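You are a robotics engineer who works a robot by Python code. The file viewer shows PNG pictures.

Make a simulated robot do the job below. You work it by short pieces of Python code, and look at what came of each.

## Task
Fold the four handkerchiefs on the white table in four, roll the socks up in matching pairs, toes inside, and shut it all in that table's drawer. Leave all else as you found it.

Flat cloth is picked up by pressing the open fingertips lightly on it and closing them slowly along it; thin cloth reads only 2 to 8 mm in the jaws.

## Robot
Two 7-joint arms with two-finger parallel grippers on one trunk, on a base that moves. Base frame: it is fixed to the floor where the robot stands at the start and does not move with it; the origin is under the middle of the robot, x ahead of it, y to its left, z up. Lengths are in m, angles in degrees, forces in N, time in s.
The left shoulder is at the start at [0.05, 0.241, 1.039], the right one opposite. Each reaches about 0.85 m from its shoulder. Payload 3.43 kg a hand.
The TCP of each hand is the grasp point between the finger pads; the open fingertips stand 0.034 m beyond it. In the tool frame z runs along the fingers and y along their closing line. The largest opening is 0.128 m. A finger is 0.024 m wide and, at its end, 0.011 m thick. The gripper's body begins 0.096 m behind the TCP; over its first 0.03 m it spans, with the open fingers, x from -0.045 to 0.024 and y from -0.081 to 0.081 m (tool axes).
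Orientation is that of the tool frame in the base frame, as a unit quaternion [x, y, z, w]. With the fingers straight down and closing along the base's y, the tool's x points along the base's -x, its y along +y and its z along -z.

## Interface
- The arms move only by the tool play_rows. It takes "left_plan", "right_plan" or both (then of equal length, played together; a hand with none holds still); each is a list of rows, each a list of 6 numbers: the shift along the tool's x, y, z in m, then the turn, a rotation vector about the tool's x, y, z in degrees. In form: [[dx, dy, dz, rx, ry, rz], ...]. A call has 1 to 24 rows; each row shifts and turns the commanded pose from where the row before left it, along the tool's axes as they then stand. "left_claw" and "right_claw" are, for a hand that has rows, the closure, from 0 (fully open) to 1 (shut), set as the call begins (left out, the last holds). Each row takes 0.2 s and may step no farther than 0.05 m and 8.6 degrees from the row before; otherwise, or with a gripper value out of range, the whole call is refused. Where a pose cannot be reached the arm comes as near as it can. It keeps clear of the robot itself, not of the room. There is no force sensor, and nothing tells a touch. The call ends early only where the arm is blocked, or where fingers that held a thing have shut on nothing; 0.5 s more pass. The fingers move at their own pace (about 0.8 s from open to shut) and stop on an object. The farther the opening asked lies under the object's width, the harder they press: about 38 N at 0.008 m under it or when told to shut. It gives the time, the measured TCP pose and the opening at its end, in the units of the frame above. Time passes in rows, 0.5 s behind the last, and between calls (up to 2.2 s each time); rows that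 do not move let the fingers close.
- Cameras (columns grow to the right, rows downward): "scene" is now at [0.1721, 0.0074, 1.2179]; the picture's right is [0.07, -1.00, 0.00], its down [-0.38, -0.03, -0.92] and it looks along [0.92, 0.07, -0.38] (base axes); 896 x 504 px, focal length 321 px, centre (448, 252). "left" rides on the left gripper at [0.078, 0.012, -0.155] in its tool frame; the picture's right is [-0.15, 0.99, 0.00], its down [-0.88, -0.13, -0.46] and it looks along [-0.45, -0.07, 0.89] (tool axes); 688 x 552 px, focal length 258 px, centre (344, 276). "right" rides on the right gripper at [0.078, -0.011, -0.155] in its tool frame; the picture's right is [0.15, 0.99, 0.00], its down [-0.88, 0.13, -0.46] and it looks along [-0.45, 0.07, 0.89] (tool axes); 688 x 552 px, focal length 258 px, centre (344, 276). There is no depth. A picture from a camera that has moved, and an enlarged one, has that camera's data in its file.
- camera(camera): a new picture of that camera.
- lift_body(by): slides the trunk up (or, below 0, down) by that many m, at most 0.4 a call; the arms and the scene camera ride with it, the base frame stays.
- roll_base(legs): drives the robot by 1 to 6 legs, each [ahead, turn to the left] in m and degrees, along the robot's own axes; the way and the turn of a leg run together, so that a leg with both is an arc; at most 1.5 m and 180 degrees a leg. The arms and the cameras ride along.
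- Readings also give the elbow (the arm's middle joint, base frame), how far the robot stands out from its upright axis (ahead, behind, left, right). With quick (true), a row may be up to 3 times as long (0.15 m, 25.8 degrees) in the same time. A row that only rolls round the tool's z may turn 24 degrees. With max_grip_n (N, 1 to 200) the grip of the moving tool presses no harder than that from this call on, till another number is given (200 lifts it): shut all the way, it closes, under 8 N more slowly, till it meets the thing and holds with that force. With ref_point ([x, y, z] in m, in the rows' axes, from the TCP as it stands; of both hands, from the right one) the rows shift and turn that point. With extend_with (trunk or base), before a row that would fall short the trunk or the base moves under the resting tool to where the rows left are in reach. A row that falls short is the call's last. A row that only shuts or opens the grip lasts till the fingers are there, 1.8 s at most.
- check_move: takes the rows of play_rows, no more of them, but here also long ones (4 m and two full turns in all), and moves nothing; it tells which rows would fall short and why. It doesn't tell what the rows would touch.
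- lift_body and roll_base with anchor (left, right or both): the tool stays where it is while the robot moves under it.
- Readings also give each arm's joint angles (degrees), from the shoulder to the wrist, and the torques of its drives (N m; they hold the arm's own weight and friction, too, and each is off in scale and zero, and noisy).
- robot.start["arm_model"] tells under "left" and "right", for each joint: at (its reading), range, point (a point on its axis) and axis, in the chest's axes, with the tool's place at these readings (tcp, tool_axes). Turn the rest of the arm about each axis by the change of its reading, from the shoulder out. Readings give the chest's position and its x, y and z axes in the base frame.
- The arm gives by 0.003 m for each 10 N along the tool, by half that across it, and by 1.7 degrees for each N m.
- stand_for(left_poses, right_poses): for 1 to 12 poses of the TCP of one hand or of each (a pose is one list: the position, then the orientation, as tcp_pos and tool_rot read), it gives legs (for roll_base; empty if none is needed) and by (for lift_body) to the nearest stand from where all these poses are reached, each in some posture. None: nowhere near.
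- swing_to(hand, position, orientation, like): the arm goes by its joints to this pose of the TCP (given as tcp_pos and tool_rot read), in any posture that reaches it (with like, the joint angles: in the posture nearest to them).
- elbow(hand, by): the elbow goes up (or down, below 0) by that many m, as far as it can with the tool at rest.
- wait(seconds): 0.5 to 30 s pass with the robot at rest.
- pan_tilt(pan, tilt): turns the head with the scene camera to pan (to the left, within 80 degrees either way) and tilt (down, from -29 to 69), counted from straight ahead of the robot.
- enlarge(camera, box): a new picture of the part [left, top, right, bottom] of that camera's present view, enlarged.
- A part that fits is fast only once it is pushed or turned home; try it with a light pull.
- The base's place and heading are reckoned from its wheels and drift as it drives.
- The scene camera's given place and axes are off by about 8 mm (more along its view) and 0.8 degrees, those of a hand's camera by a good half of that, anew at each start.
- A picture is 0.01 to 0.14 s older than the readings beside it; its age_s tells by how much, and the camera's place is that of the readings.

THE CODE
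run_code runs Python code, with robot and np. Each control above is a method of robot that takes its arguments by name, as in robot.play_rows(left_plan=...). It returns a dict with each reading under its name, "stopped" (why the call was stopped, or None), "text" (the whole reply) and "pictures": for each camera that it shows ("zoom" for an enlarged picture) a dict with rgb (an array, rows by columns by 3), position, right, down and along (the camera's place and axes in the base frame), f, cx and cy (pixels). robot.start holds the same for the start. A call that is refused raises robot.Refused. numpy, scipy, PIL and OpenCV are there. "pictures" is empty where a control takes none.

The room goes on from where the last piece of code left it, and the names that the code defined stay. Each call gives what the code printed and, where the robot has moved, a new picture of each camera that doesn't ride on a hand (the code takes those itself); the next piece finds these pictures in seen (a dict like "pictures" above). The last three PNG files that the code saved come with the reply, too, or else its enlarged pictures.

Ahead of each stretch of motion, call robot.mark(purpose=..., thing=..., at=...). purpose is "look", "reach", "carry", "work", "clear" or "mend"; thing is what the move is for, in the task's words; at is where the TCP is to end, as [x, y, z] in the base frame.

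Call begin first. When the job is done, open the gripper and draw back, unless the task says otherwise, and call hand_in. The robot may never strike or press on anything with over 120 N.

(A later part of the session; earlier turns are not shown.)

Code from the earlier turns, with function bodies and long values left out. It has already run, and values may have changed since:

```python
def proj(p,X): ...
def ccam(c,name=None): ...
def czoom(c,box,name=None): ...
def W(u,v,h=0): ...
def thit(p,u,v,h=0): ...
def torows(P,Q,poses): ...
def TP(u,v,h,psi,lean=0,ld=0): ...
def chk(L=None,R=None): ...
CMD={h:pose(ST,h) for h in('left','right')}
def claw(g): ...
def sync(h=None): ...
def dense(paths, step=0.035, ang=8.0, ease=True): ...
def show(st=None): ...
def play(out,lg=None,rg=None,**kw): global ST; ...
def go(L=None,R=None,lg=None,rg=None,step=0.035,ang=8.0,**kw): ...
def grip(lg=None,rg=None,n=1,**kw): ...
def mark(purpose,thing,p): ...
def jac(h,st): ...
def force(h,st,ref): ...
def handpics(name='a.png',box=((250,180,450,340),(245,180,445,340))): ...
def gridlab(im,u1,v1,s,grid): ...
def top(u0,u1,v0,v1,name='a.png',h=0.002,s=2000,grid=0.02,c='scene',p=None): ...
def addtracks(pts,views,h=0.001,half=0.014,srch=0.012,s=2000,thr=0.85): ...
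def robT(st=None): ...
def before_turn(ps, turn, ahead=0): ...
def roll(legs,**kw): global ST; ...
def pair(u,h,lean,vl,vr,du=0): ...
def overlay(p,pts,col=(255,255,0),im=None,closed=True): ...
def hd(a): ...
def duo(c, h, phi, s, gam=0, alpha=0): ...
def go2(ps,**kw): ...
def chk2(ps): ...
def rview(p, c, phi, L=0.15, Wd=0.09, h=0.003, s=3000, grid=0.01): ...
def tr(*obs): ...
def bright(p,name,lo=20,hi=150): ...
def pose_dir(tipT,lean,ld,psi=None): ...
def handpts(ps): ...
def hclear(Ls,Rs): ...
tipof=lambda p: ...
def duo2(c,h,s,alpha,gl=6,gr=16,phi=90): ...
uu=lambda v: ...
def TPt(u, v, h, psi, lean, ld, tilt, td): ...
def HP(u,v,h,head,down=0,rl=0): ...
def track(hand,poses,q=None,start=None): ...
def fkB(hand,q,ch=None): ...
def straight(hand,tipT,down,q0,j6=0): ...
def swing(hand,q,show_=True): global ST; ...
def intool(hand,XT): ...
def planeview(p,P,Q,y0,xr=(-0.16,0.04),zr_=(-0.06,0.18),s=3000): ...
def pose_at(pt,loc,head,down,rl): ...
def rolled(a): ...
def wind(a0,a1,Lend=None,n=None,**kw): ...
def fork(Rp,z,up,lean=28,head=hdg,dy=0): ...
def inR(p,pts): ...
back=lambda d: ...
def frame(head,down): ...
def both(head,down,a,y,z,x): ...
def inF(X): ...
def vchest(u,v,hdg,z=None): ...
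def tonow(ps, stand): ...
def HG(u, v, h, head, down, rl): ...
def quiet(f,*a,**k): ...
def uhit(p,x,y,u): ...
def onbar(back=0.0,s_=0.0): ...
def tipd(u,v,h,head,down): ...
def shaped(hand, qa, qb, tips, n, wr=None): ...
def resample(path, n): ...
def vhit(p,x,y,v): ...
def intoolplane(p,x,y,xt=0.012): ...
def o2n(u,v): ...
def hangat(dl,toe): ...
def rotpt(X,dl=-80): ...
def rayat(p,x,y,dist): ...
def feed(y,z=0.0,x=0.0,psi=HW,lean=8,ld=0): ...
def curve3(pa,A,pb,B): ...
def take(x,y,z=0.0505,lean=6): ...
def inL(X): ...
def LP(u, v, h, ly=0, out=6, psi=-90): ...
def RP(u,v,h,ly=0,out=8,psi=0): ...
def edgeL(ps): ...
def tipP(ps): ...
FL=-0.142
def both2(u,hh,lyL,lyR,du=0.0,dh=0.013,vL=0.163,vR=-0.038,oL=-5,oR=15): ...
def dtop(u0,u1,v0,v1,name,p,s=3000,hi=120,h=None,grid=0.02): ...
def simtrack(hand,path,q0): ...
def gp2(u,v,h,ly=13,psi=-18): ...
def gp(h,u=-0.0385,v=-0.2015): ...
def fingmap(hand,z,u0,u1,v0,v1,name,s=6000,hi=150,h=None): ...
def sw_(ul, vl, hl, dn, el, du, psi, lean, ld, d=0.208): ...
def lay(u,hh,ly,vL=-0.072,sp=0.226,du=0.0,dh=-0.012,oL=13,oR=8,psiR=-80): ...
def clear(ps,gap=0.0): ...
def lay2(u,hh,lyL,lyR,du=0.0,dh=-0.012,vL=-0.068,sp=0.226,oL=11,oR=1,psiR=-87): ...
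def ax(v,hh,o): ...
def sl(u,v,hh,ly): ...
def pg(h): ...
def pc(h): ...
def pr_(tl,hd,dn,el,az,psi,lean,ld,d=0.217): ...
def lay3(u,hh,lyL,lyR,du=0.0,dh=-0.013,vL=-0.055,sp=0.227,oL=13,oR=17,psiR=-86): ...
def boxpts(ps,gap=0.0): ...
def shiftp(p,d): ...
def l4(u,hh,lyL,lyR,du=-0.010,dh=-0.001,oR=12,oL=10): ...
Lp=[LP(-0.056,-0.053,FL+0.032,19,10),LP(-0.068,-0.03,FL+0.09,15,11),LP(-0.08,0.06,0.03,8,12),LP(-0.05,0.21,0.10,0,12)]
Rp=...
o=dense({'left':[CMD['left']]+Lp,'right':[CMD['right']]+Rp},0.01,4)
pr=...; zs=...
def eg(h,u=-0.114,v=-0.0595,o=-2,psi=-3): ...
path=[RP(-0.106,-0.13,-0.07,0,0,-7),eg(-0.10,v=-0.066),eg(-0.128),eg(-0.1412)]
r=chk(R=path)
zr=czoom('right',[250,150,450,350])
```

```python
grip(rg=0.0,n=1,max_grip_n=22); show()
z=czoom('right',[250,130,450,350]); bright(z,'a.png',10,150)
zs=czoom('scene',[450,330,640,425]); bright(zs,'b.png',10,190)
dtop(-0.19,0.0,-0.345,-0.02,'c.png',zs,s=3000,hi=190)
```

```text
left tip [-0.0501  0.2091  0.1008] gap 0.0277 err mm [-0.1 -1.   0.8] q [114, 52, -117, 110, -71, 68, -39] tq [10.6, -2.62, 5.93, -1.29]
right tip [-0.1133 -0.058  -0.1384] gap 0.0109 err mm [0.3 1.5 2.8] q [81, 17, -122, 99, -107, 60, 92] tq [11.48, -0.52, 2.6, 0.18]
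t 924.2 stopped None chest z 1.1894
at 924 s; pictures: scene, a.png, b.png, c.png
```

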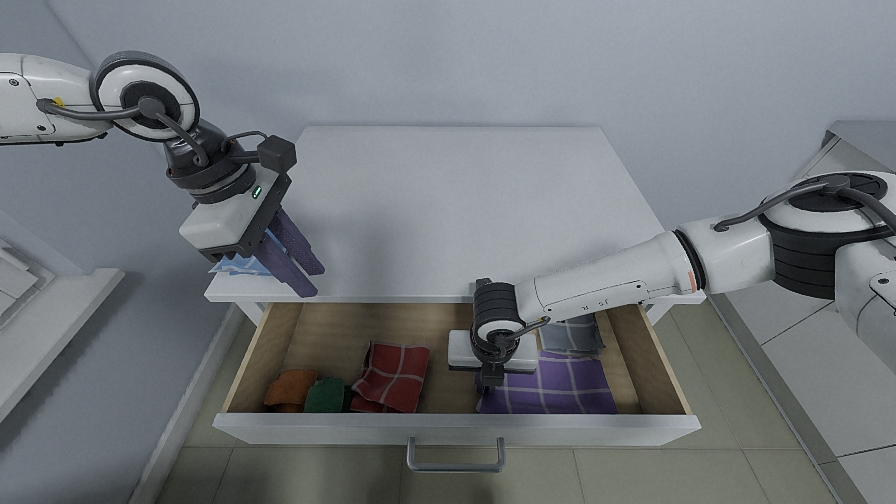

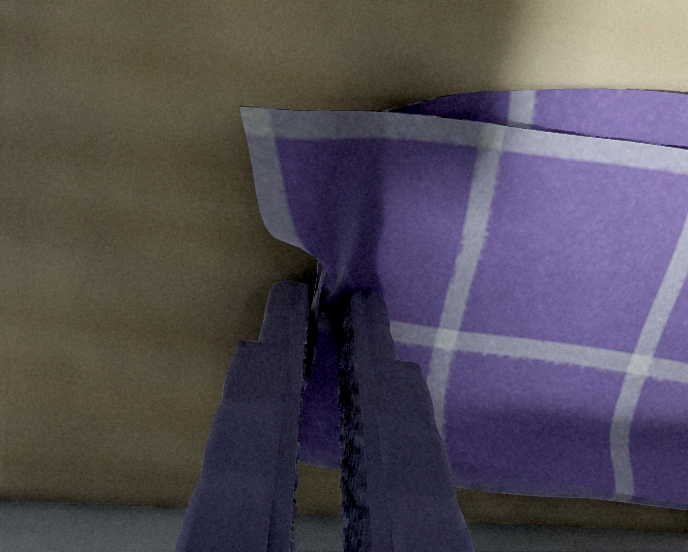

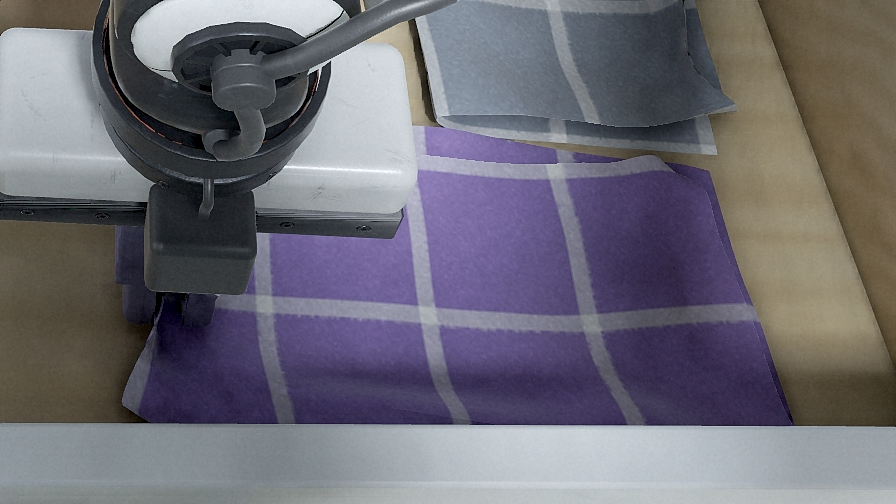

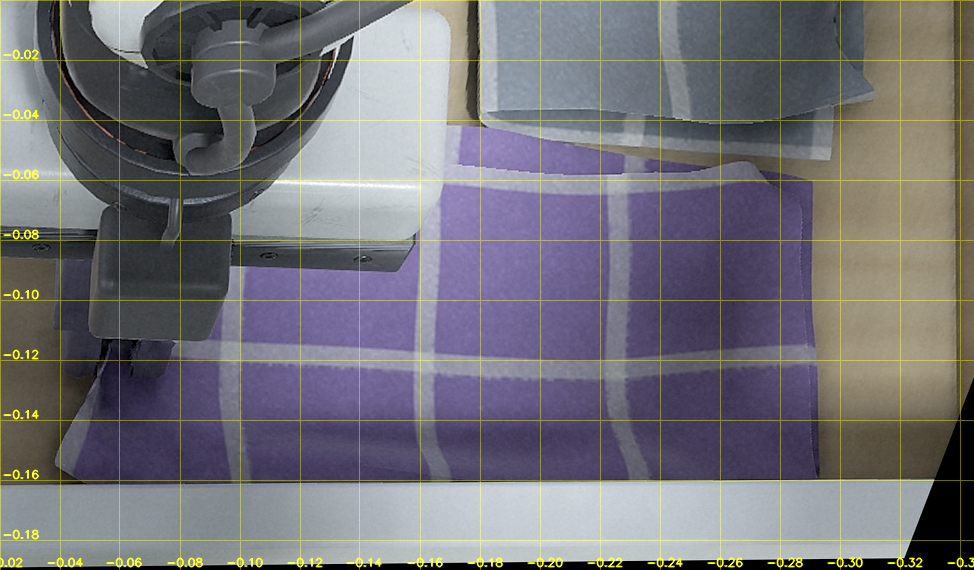

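```python
play({'right':[eg(-0.1404),eg(-0.1404)]},rg=0.0,max_grip_n=200); show()
z=czoom('right',[280,170,410,310]); bright(z,'a.png',5,110)
zs=czoom('scene',[460,360,540,420]); bright(zs,'b.png',5,150)
```

```text
left tip [-0.0497  0.2092  0.1012] gap 0.0277 err mm [ 0.3 -0.9  1.2] q [114, 52, -117, 110, -71, 68, -39] tq [10.72, -2.85, 5.76, -1.18]
right tip [-0.1122 -0.0579 -0.1366] gap 0.0076 err mm [1.4 1.7 3.8] q [81, 17, -122, 99, -106, 60, 92] tq [10.67, 0.14, 1.84, 0.23]
t 925.0 stopped None chest z 1.1894
at 925 s; pictures: scene, a.png, b.png
```

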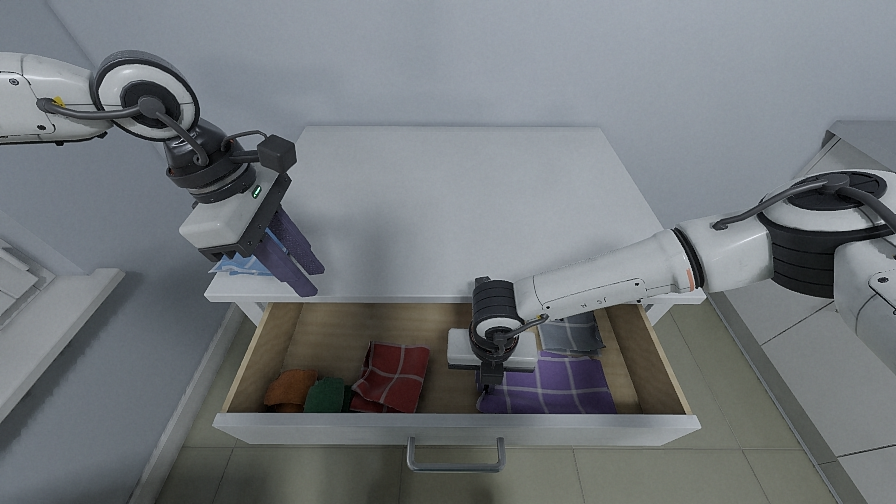

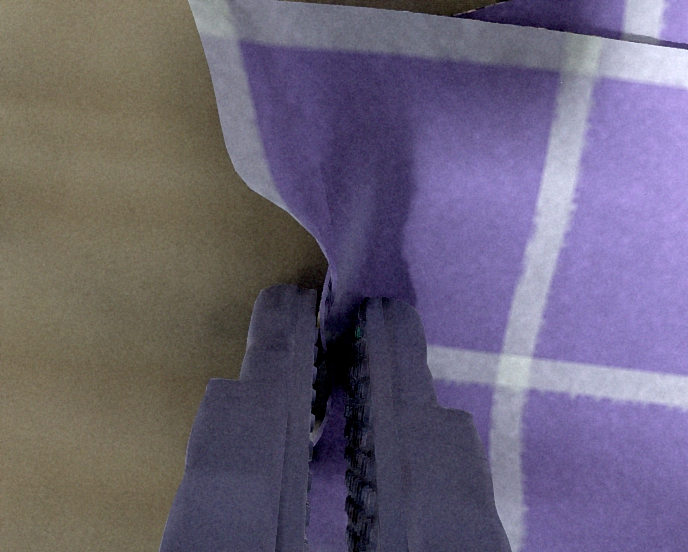

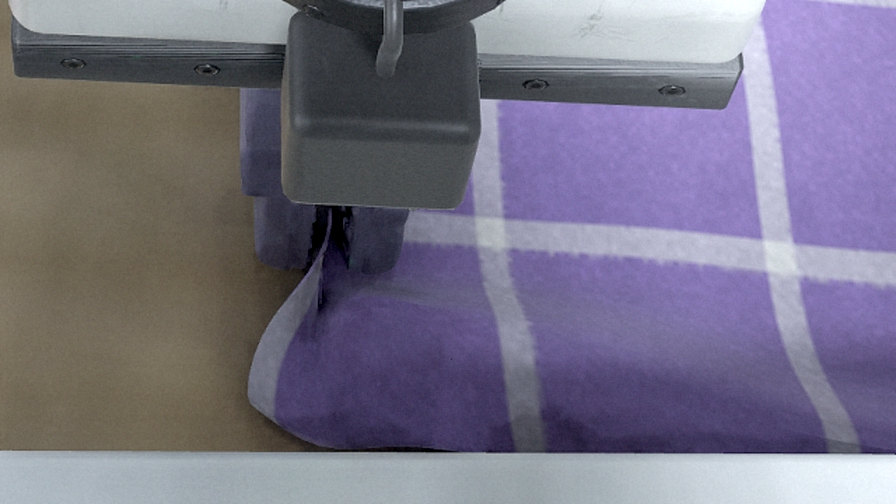

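```python
def ax(v,hh,o): return RP(-0.114+0.04*(v+0.06),v,FL+hh,0,o,-3)
mark('work','purple handkerchief',ax(-0.258,0.014,15))
go(R=[ax(-0.062,0.014,-2),ax(-0.072,0.034,-1)],step=0.012); show()
z=czoom('right',[230,110,470,350]); bright(z,'a.png',5,130)
zs=czoom('scene',[450,340,570,420]); bright(zs,'b.png',5,170)
pl=ccam('left'); x=proj(pl,W(-0.114,-0.07,-0.12)); print(x)
zl=czoom('left',[max(0,x[0]-70),0,x[0]+70,max(110,x[1]+70)]); bright(zl,'c.png',5,170)
```

```text
left tip [-0.0492  0.2093  0.1012] gap 0.0277 err mm [ 0.8 -0.8  1.2] q [114, 52, -117, 110, -71, 68, -39] tq [10.57, -2.59, 6.06, -1.05]
right tip [-0.1144 -0.0718 -0.1075] gap 0.0022 err mm [0.1 0.3 0.5] q [85, 22, -120, 105, -105, 62, 91] tq [12.39, -0.57, 5.12, 0.5]
t 926.2 stopped None chest z 1.1893
[369.9078  10.7374]
at 926 s; pictures: scene, a.png, b.png, c.png
```

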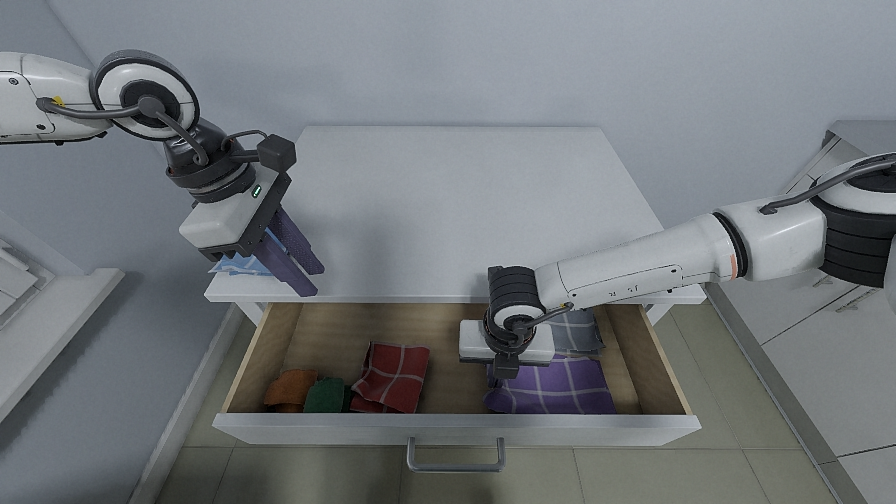

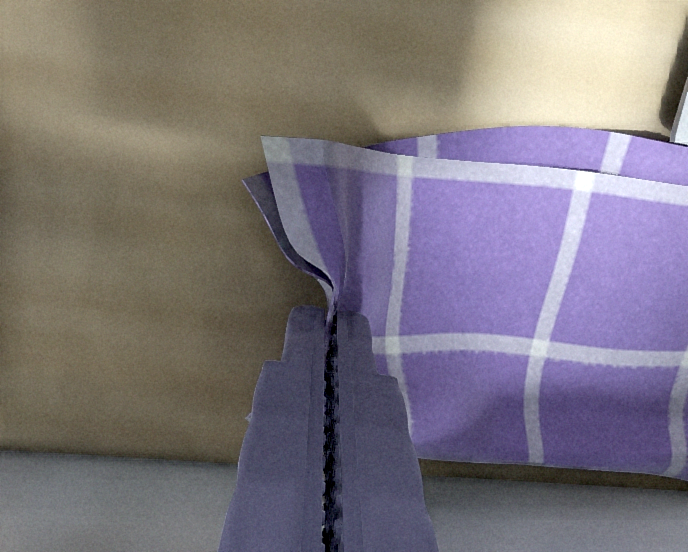

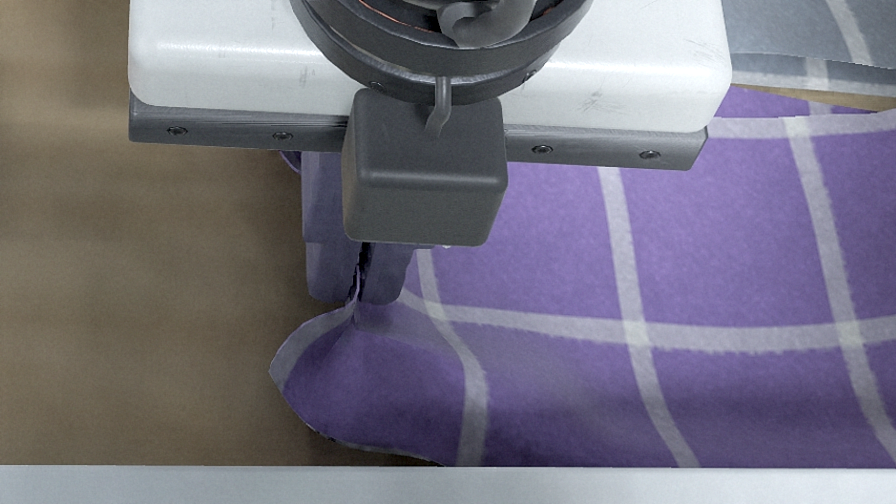

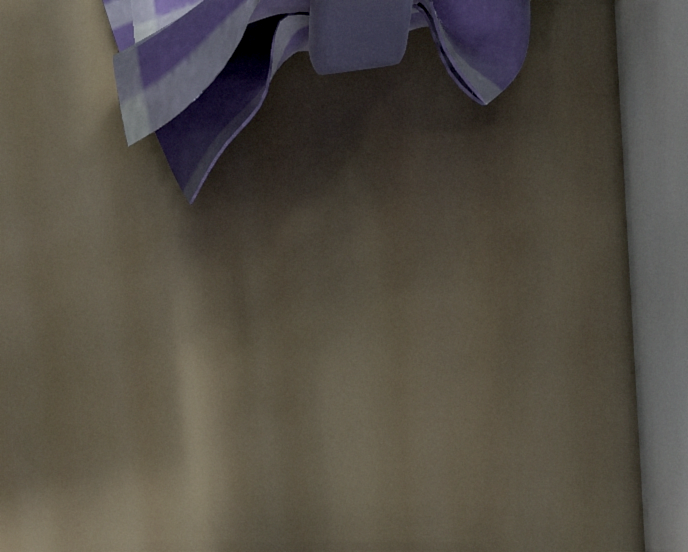

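```python
path=[ax(-0.112,0.070,2),ax(-0.165,0.083,5),ax(-0.215,0.063,8),ax(-0.247,0.038,10),ax(-0.263,0.015,11)]
print([clear(p,0.003)['rwall'] for p in path])
r=chk(R=path)
go(R=path,step=[0.022,0.022,0.022,0.018,0.014]); show()
z=czoom('right',[220,110,470,360]); bright(z,'a.png',10,170)
zs=czoom('scene',[520,320,660,425]); bright(zs,'b.png',10,190)
```

```text
[0.164, 0.123, 0.073, 0.04, 0.018]
every row is in reach
left tip [-0.0492  0.2092  0.1011] gap 0.0277 err mm [ 0.8 -0.9  1.1] q [114, 52, -117, 110, -71, 68, -39] tq [10.89, -2.77, 5.55, -1.08]
right tip [-0.1217 -0.2632 -0.127 ] gap 0.0022 err mm [ 0.4 -0.   0. ] q [83, 63, -124, 109, -100, 46, 50] tq [9.46, 0.47, 4.6, 0.85]
t 928.9 stopped None chest z 1.1892
at 929 s; pictures: scene, a.png, b.png
```

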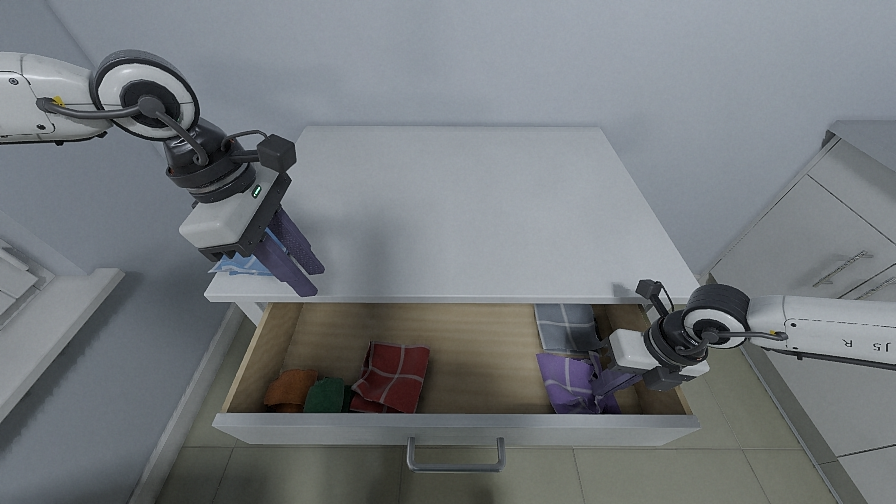

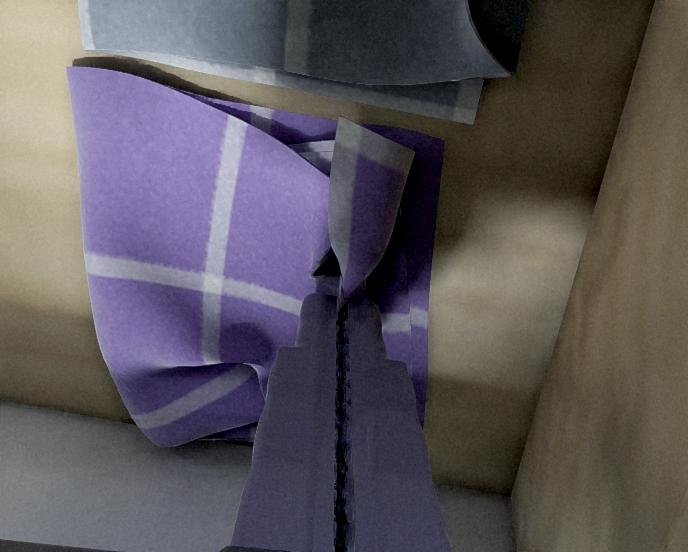

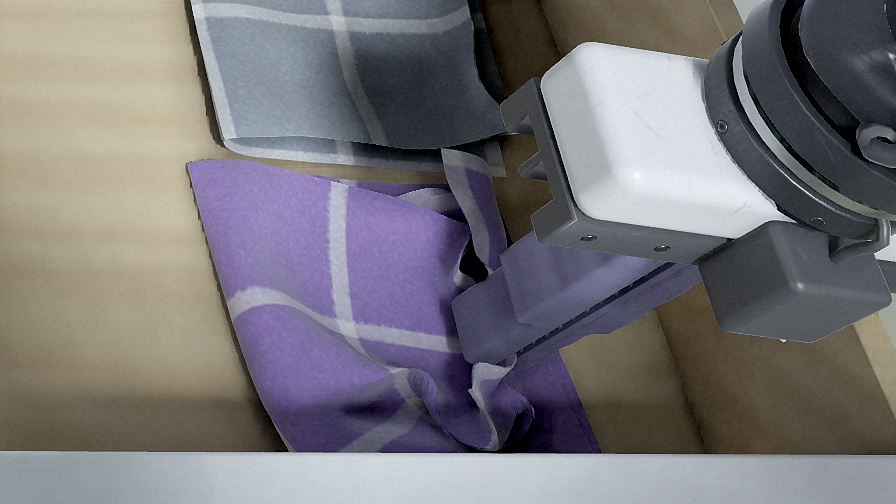

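```python
z=czoom('right',[240,220,360,330]); bright(z,'a.png',5,140)
zs2=czoom('scene',[545,375,625,425]); bright(zs2,'b.png',5,150)
```

```text
at 929 s; pictures: a.png, b.png
```

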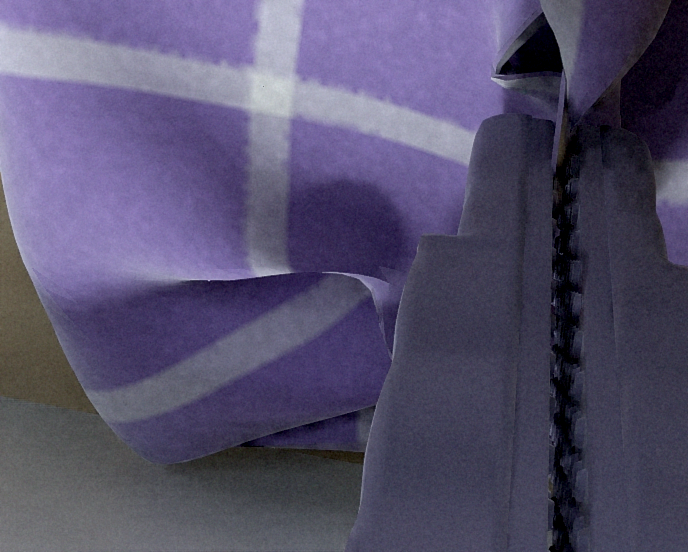

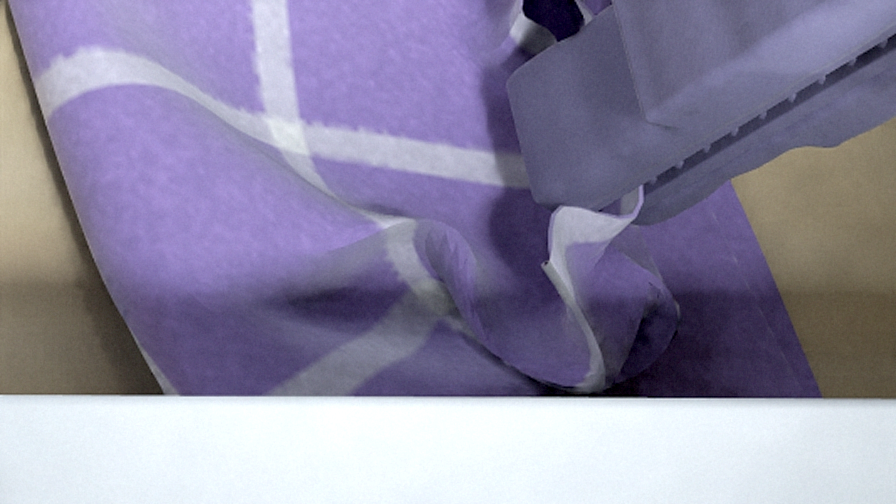

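```python
def ax2(v,hh,o,du=0): return RP(-0.114+0.04*(v+0.06)+du,v,FL+hh,0,o,-3)
mark('mend','purple handkerchief',ax2(-0.225,0.085,6,0.006))
go(R=[ax2(-0.255,0.045,10,0.004),ax2(-0.225,0.085,6,0.006)],step=0.016); show()
z=czoom('right',[220,130,440,350]); bright(z,'a.png',5,150)
zs=czoom('scene',[520,320,660,425]); bright(zs,'b.png',10,190)
```

```text
left tip [-0.0493  0.2092  0.101 ] gap 0.0277 err mm [ 0.7 -0.9  1. ] q [114, 52, -117, 110, -72, 68, -39] tq [11.12, -2.5, 5.91, -1.03]
right tip [-0.1142 -0.2254 -0.0566] gap 0.0022 err mm [ 0.2 -0.5  0.4] q [92, 59, -121, 118, -101, 58, 63] tq [10.79, -0.02, 4.94, -0.19]
t 930.6 stopped None chest z 1.1908
at 931 s; pictures: scene, a.png, b.png
```

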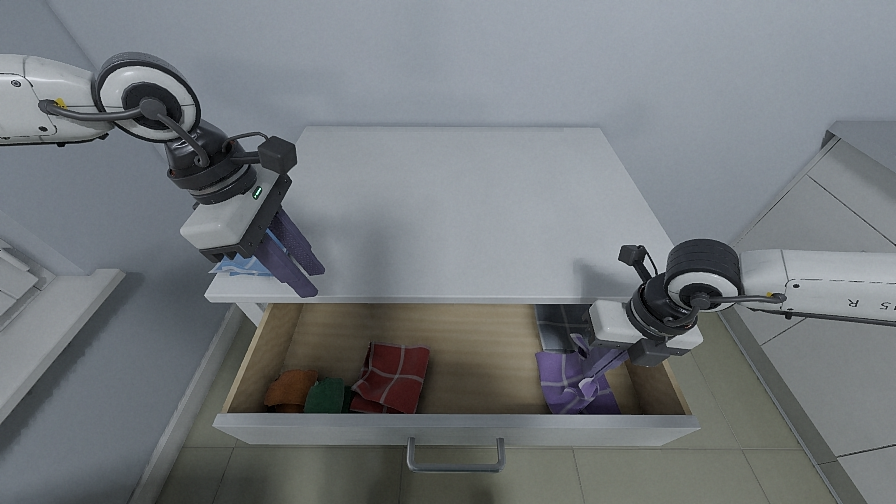

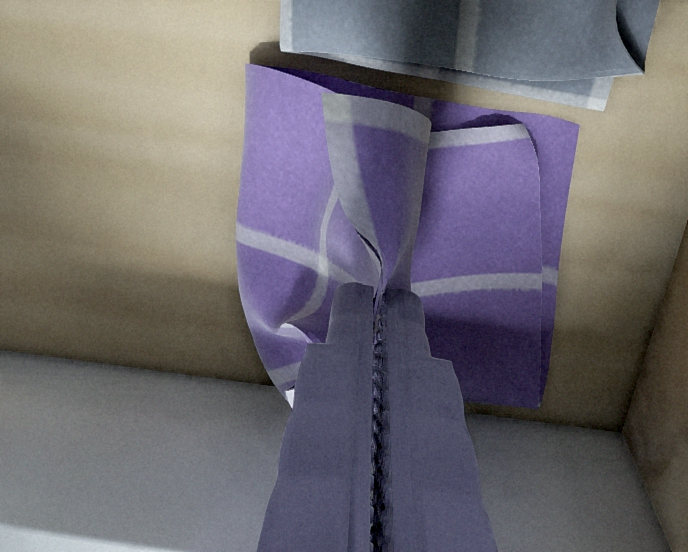

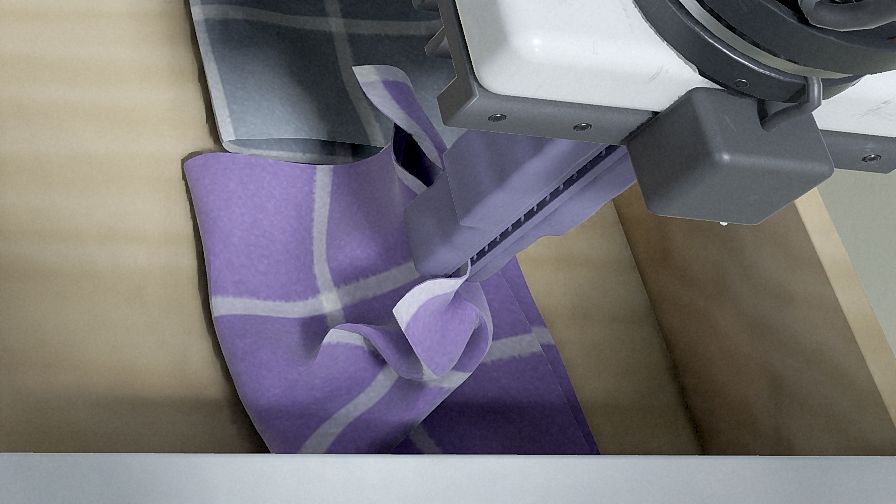

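```python
go(R=[ax2(-0.19,0.112,3,0.006),ax2(-0.150,0.122,0,0.004)],step=0.018); show()
z=czoom('right',[220,130,440,350]); bright(z,'a.png',5,150)
zs=czoom('scene',[500,320,640,425]); bright(zs,'b.png',10,190)
```

```text
left tip [-0.0492  0.209   0.1013] gap 0.0277 err mm [ 0.8 -1.1  1.3] q [114, 52, -117, 110, -71, 68, -39] tq [10.34, -1.61, 5.56, -1.06]
right tip [-0.114  -0.1499 -0.0199] gap 0.0022 err mm [-0.5 -0.   0.1] q [96, 42, -117, 119, -98, 68, 81] tq [12.21, -0.19, 5.09, 0.08]
t 932.4 stopped None chest z 1.189
at 933 s; pictures: scene, a.png, b.png
```

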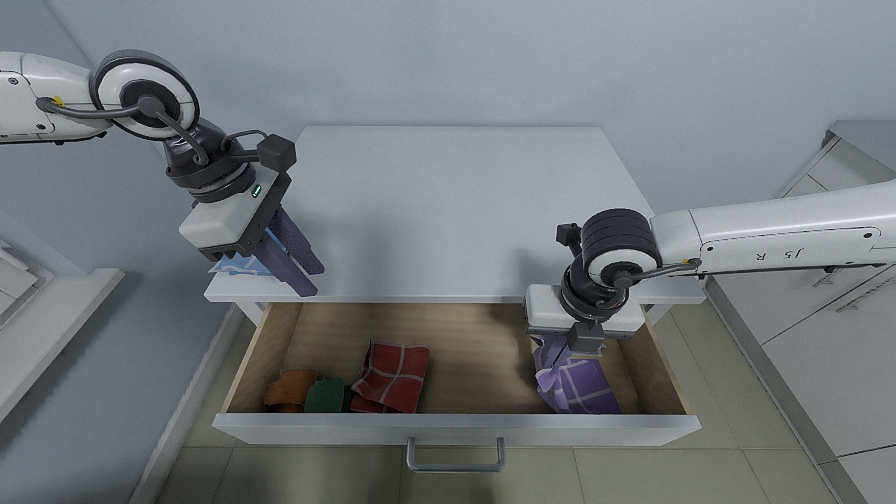

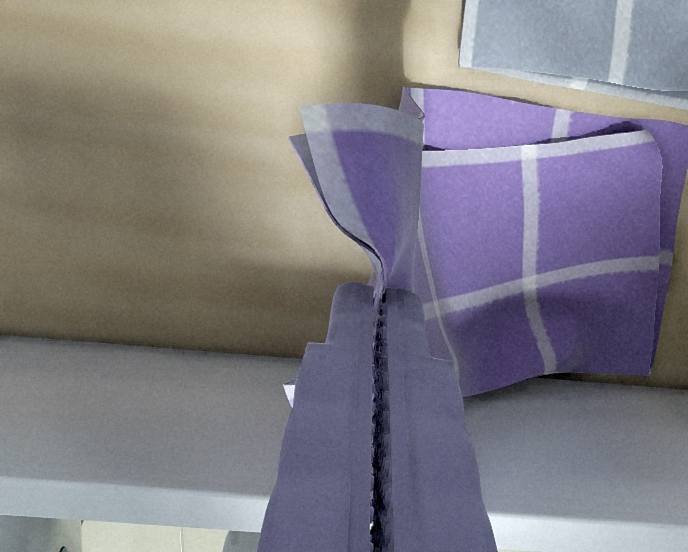

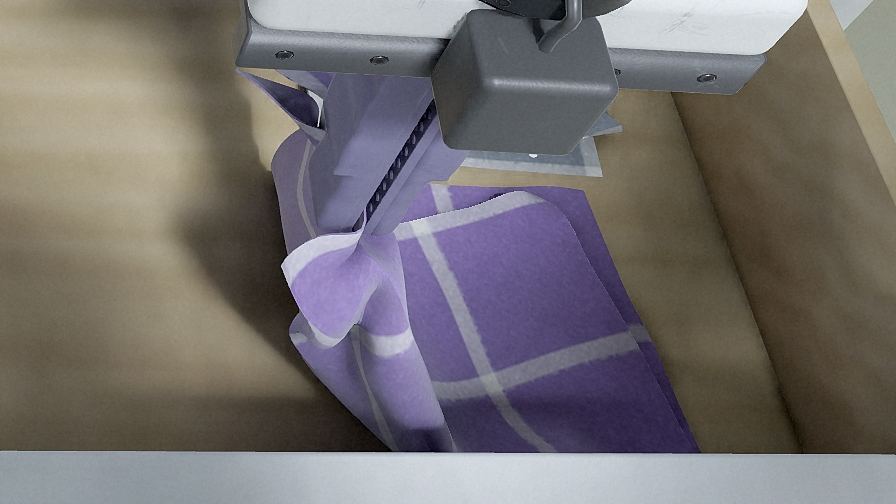

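```python
mark('mend','purple handkerchief',ax2(-0.048,0.012,-3,0.004))
go(R=[ax2(-0.105,0.085,-1,0.004),ax2(-0.068,0.042,-2,0.004),ax2(-0.048,0.013,-3,0.004)],step=[0.02,0.02,0.015]); show()
z=czoom('right',[230,110,620,360]); bright(z,'a.png',5,150)
zs=czoom('scene',[450,330,640,425]); bright(zs,'b.png',10,190)
dtop(-0.2,0.0,-0.345,0.0,'c.png',z,s=2800,hi=160)
```

```text
left tip [-0.0493  0.2092  0.1011] gap 0.0277 err mm [ 0.7 -0.9  1.1] q [114, 52, -117, 110, -71, 68, -39] tq [10.66, -1.97, 5.45, -0.63]
right tip [-0.1081 -0.0485 -0.1292] gap 0.0022 err mm [ 1.4 -0.4 -0.2] q [80, 16, -119, 98, -105, 64, 91] tq [13.37, -0.85, 5.68, 0.65]
t 935.4 stopped None chest z 1.1894
at 936 s; pictures: scene, a.png, b.png, c.png
```

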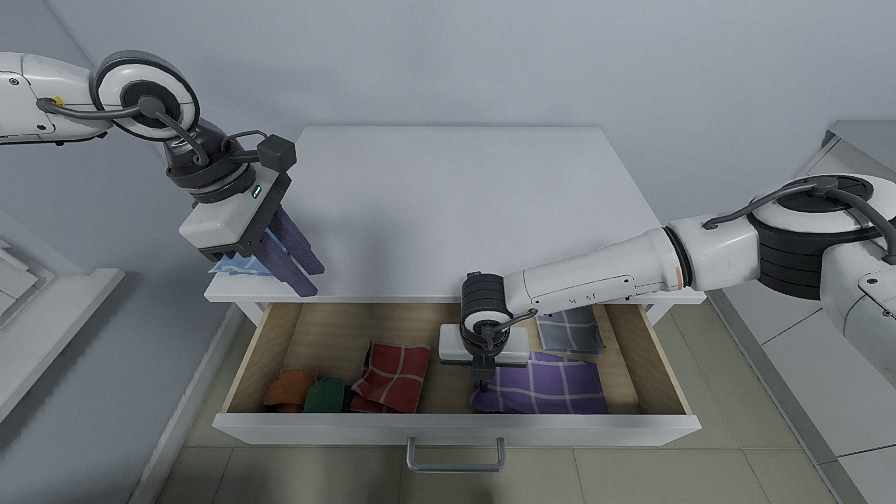

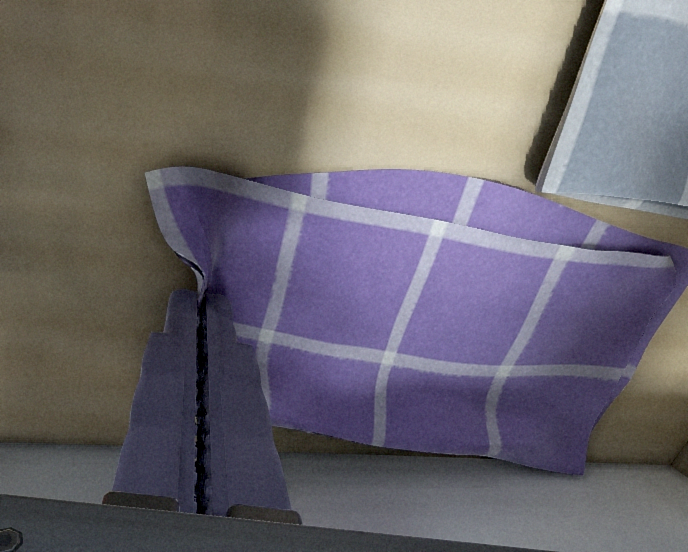

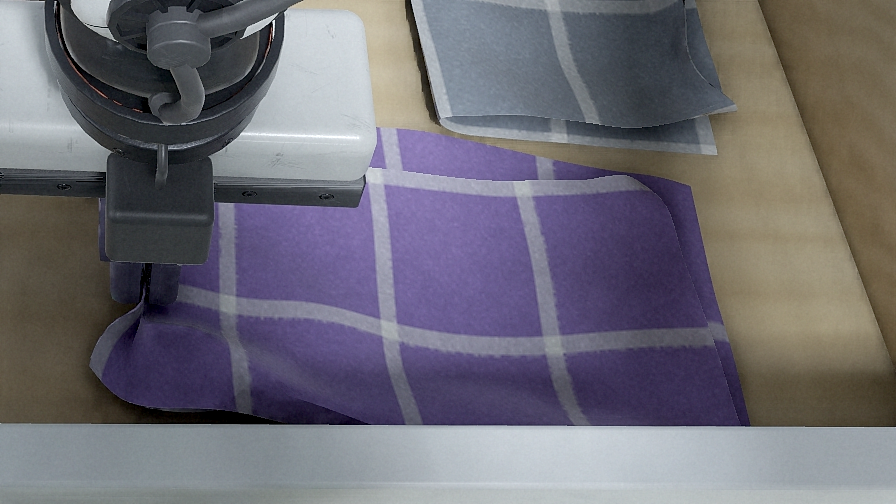

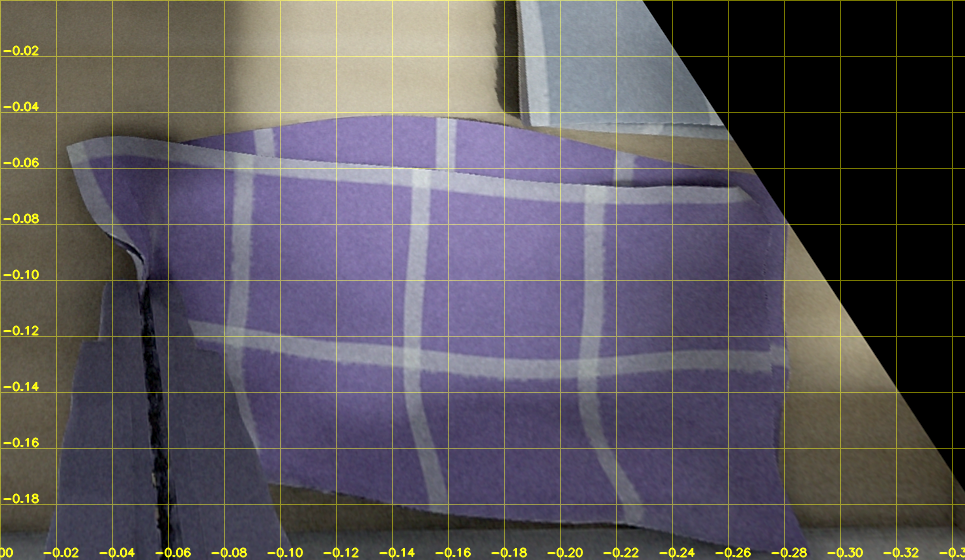

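```python
rel=[ax2(-0.047,0.010,-3,0.004),ax2(-0.041,0.009,-3,0.004),ax2(-0.032,0.009,-2,0.004),ax2(-0.024,0.009,-2,0.004),ax2(-0.018,0.010,-2,0.004),ax2(-0.016,0.025,-1,0.004)]
def sl(u,v,hh,ly): return TP(u,v,-0.1385+0.012*np.sin(np.radians(ly))+hh,0,ly,0)
hv=[RP(-0.10,-0.05,FL+0.06,4,0,-2),TP(-0.05,-0.17,FL+0.06,0,18,0),sl(-0.012,-0.243,0.03,27)]
o=dense({'right':[rel[-1]]+hv+[sl(-0.008,-0.243,0,28),sl(0.024,-0.243,0,31)]},0.01,4)['right']; print(min(min(clear(p,0.05).values()) for p in o))
r=chk(R=rel+hv)
mark('mend','purple handkerchief',rel[-1])
play({'right':rel},rg=0.036)
mark('mend','grey handkerchief',sl(0.024,-0.243,0,31))
go(R=hv,rg=0.05,step=0.04); show()
pr=ccam('right'); bright(pr,'a.png',5,170)
zs=czoom('scene',[450,295,650,425]); bright(zs,'b.png',10,190)
```

```text
0.014
every row is in reach
left tip [-0.0493  0.2091  0.101 ] gap 0.0277 err mm [ 0.7 -0.9  1. ] q [114, 52, -117, 110, -71, 68, -39] tq [10.7, -3.02, 5.55, -1.36]
right tip [-0.0114 -0.2426 -0.1028] gap 0.0501 err mm [0.6 0.4 0.3] q [80, 54, -122, 113, -147, 51, 88] tq [11.18, -0.15, 4.99, 0.75]
t 939.6 stopped None chest z 1.1901
at 940 s; pictures: scene, a.png, b.png
```

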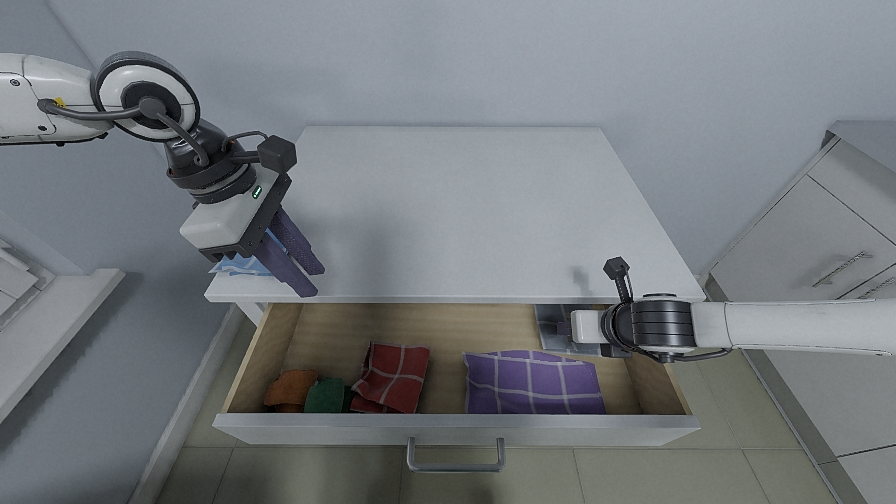

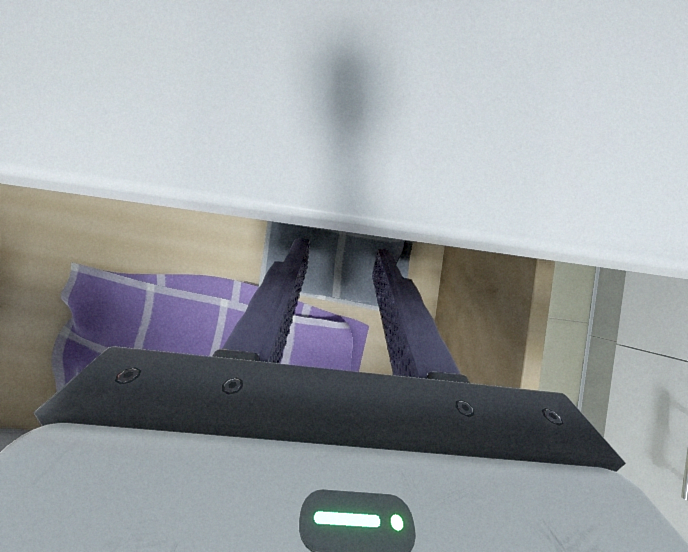

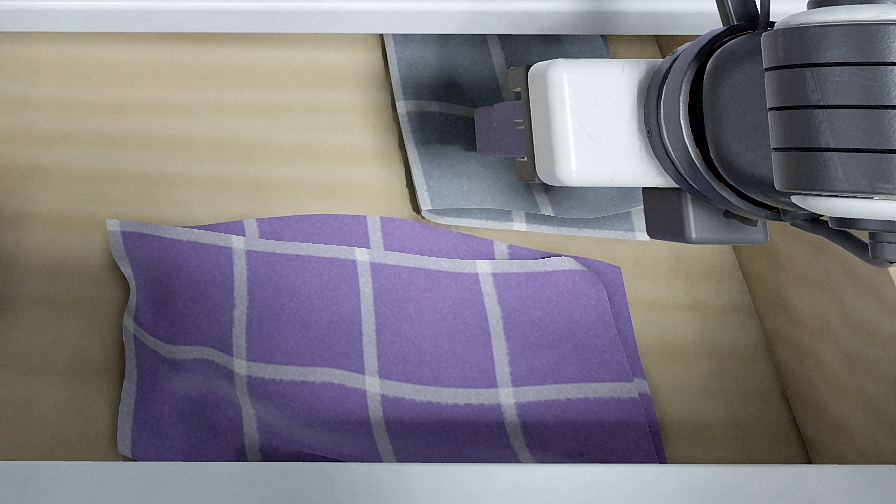

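```python
a=[sl(-0.003,-0.243,0.008,30),sl(-0.002,-0.243,0,31)]; b=[sl(0.031,-0.243,0,32)]
c=[sl(0.018,-0.243,0.024,31),TP(-0.04,-0.20,FL+0.06,0,20,0),TP(-0.11,-0.155,FL+0.05,0,4,0)]
o=dense({'right':[CMD['right']]+a+b+c},0.008,4)['right']; print(min(min(clear(p,0.05).values()) for p in o))
r=chk(R=a+b+c)
go(R=a,step=[0.015,0.006]); go(R=b,step=0.009); show()
mark('mend','purple handkerchief',TP(-0.10,-0.15,FL+0.004,0))
go(R=c[:1],step=0.02)
go(R=c[1:],rg=0.10,step=0.035); show()
pr=ccam('right'); bright(pr,'a.png',5,170)
zs=czoom('scene',[450,295,650,425]); bright(zs,'b.png',10,190)
dtop(-0.2,0.02,-0.345,0.0,'c.png',pr,s=2800,hi=160)
```

```text
0.007
every row is in reach
left tip [-0.0494  0.2091  0.1013] gap 0.0277 err mm [ 0.6 -1.   1.3] q [114, 52, -117, 110, -71, 68, -39] tq [11.28, -2.19, 5.52, -1.42]
right tip [ 0.0303 -0.2432 -0.1314] gap 0.0501 err mm [-0.8 -0.2  0.7] q [75, 49, -120, 103, -155, 47, 93] tq [11.13, 0.19, 4.48, 0.24]
t 942.2 stopped None chest z 1.1889
left tip [-0.0492  0.2092  0.1011] gap 0.0277 err mm [ 0.8 -0.9  1.1] q [114, 52, -117, 110, -72, 68, -39] tq [10.73, -2.14, 5.72, -1.14]
right tip [-0.1088 -0.1551 -0.092 ] gap 0.0997 err mm [ 1.   0.1 -0. ] q [84, 41, -118, 116, -115, 63, 83] tq [12.27, -0.65, 5.15, 1.17]
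t 945.3 stopped None chest z 1.1908
at 945 s; pictures: scene, a.png, b.png, c.png
```

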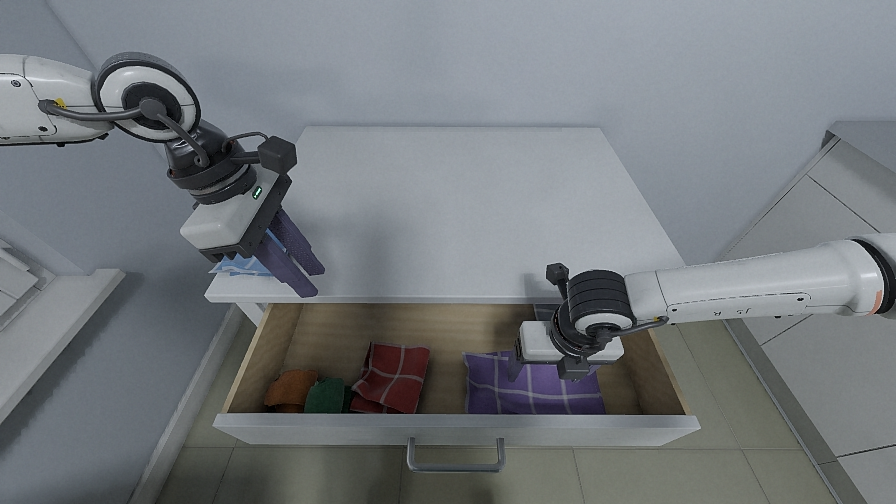

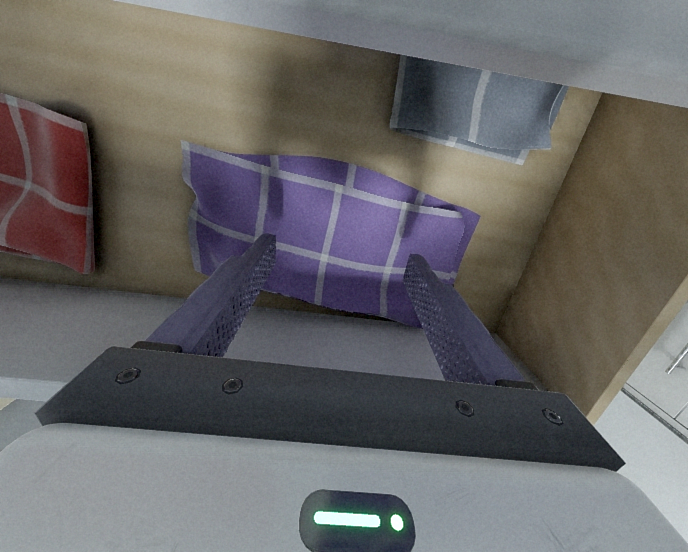

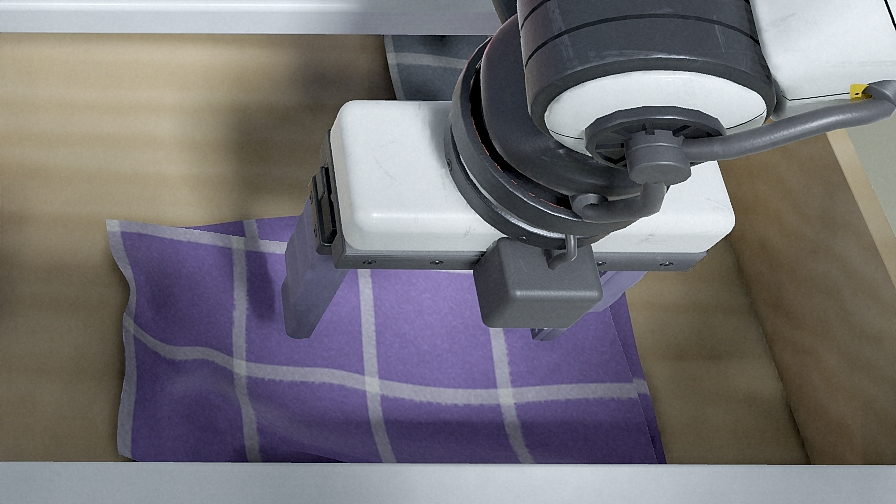

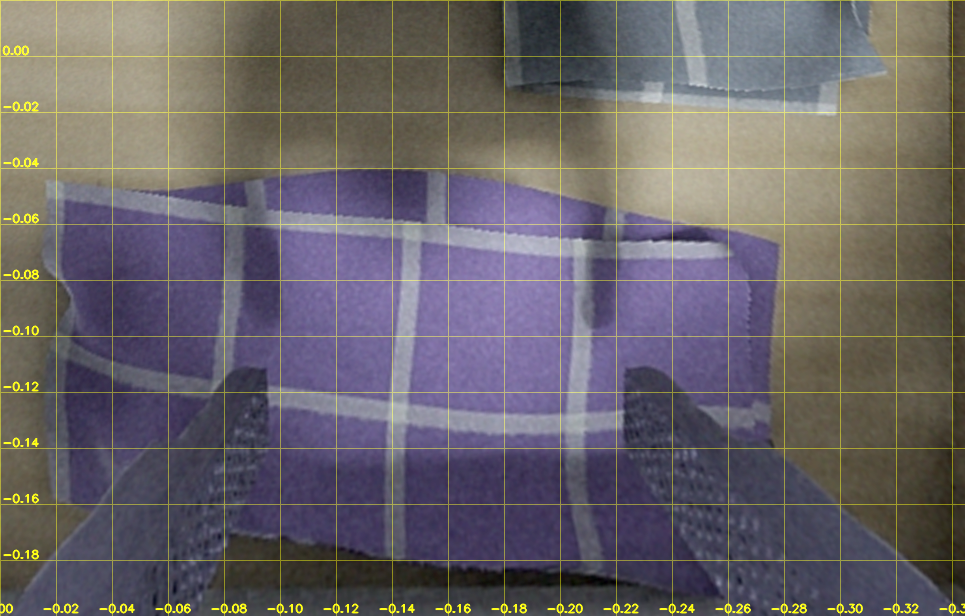

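```python
a=[TP(-0.116,-0.152,-0.125,-3,0,0),TP(-0.116,-0.152,-0.1398,-3,0,0)]; b=[TP(-0.105,-0.153,-0.1398,-0.5,0,0),TP(-0.094,-0.154,-0.1398,2,0,0)]
c=[TP(-0.094,-0.154,-0.125,2,0,0),TP(-0.09,-0.10,-0.09,0,0,0),TP(-0.088,-0.05,-0.09,0,0,0)]
print([clear(p,0.1) for p in b])
r=chk(R=a+b+c)
go(R=a,step=[0.02,0.007]); show(); go(R=b,step=0.005); 
go(R=c[:1],step=0.012); go(R=c[1:],rg=0.046,step=0.035); show()
pr=ccam('right'); bright(pr,'a.png',5,170)
zs=czoom('scene',[450,295,650,425]); bright(zs,'b.png',10,190)
dtop(-0.2,0.02,-0.345,0.0,'c.png',pr,s=2800,hi=160)
```

```text
[{'table': 0.029, 'front': 0.043, 'rwall': 0.107, 'lwall': 0.411}, {'table': 0.029, 'front': 0.051, 'rwall': 0.104, 'lwall': 0.412}]
every row is in reach
left tip [-0.0494  0.2092  0.1013] gap 0.0277 err mm [ 0.6 -0.9  1.3] q [114, 52, -117, 110, -71, 68, -39] tq [11.16, -2.28, 5.53, -1.07]
right tip [-0.1151 -0.1522 -0.1386] gap 0.0997 err mm [ 0.8 -0.1  1.2] q [79, 37, -120, 107, -112, 59, 82] tq [11.88, -0.69, 4.35, 0.42]
t 946.5 stopped None chest z 1.19
left tip [-0.0492  0.2089  0.1013] gap 0.0277 err mm [ 0.8 -1.2  1.3] q [114, 52, -117, 110, -71, 68, -39] tq [11.03, -1.71, 5.56, -1.45]
right tip [-0.0877 -0.0496 -0.0904] gap 0.0459 err mm [ 0.1  0.4 -0.4] q [82, 21, -113, 100, -103, 66, 83] tq [14.02, -0.58, 5.53, 0.39]
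t 950.7 stopped None chest z 1.1894
at 951 s; pictures: scene, a.png, b.png, c.png
```

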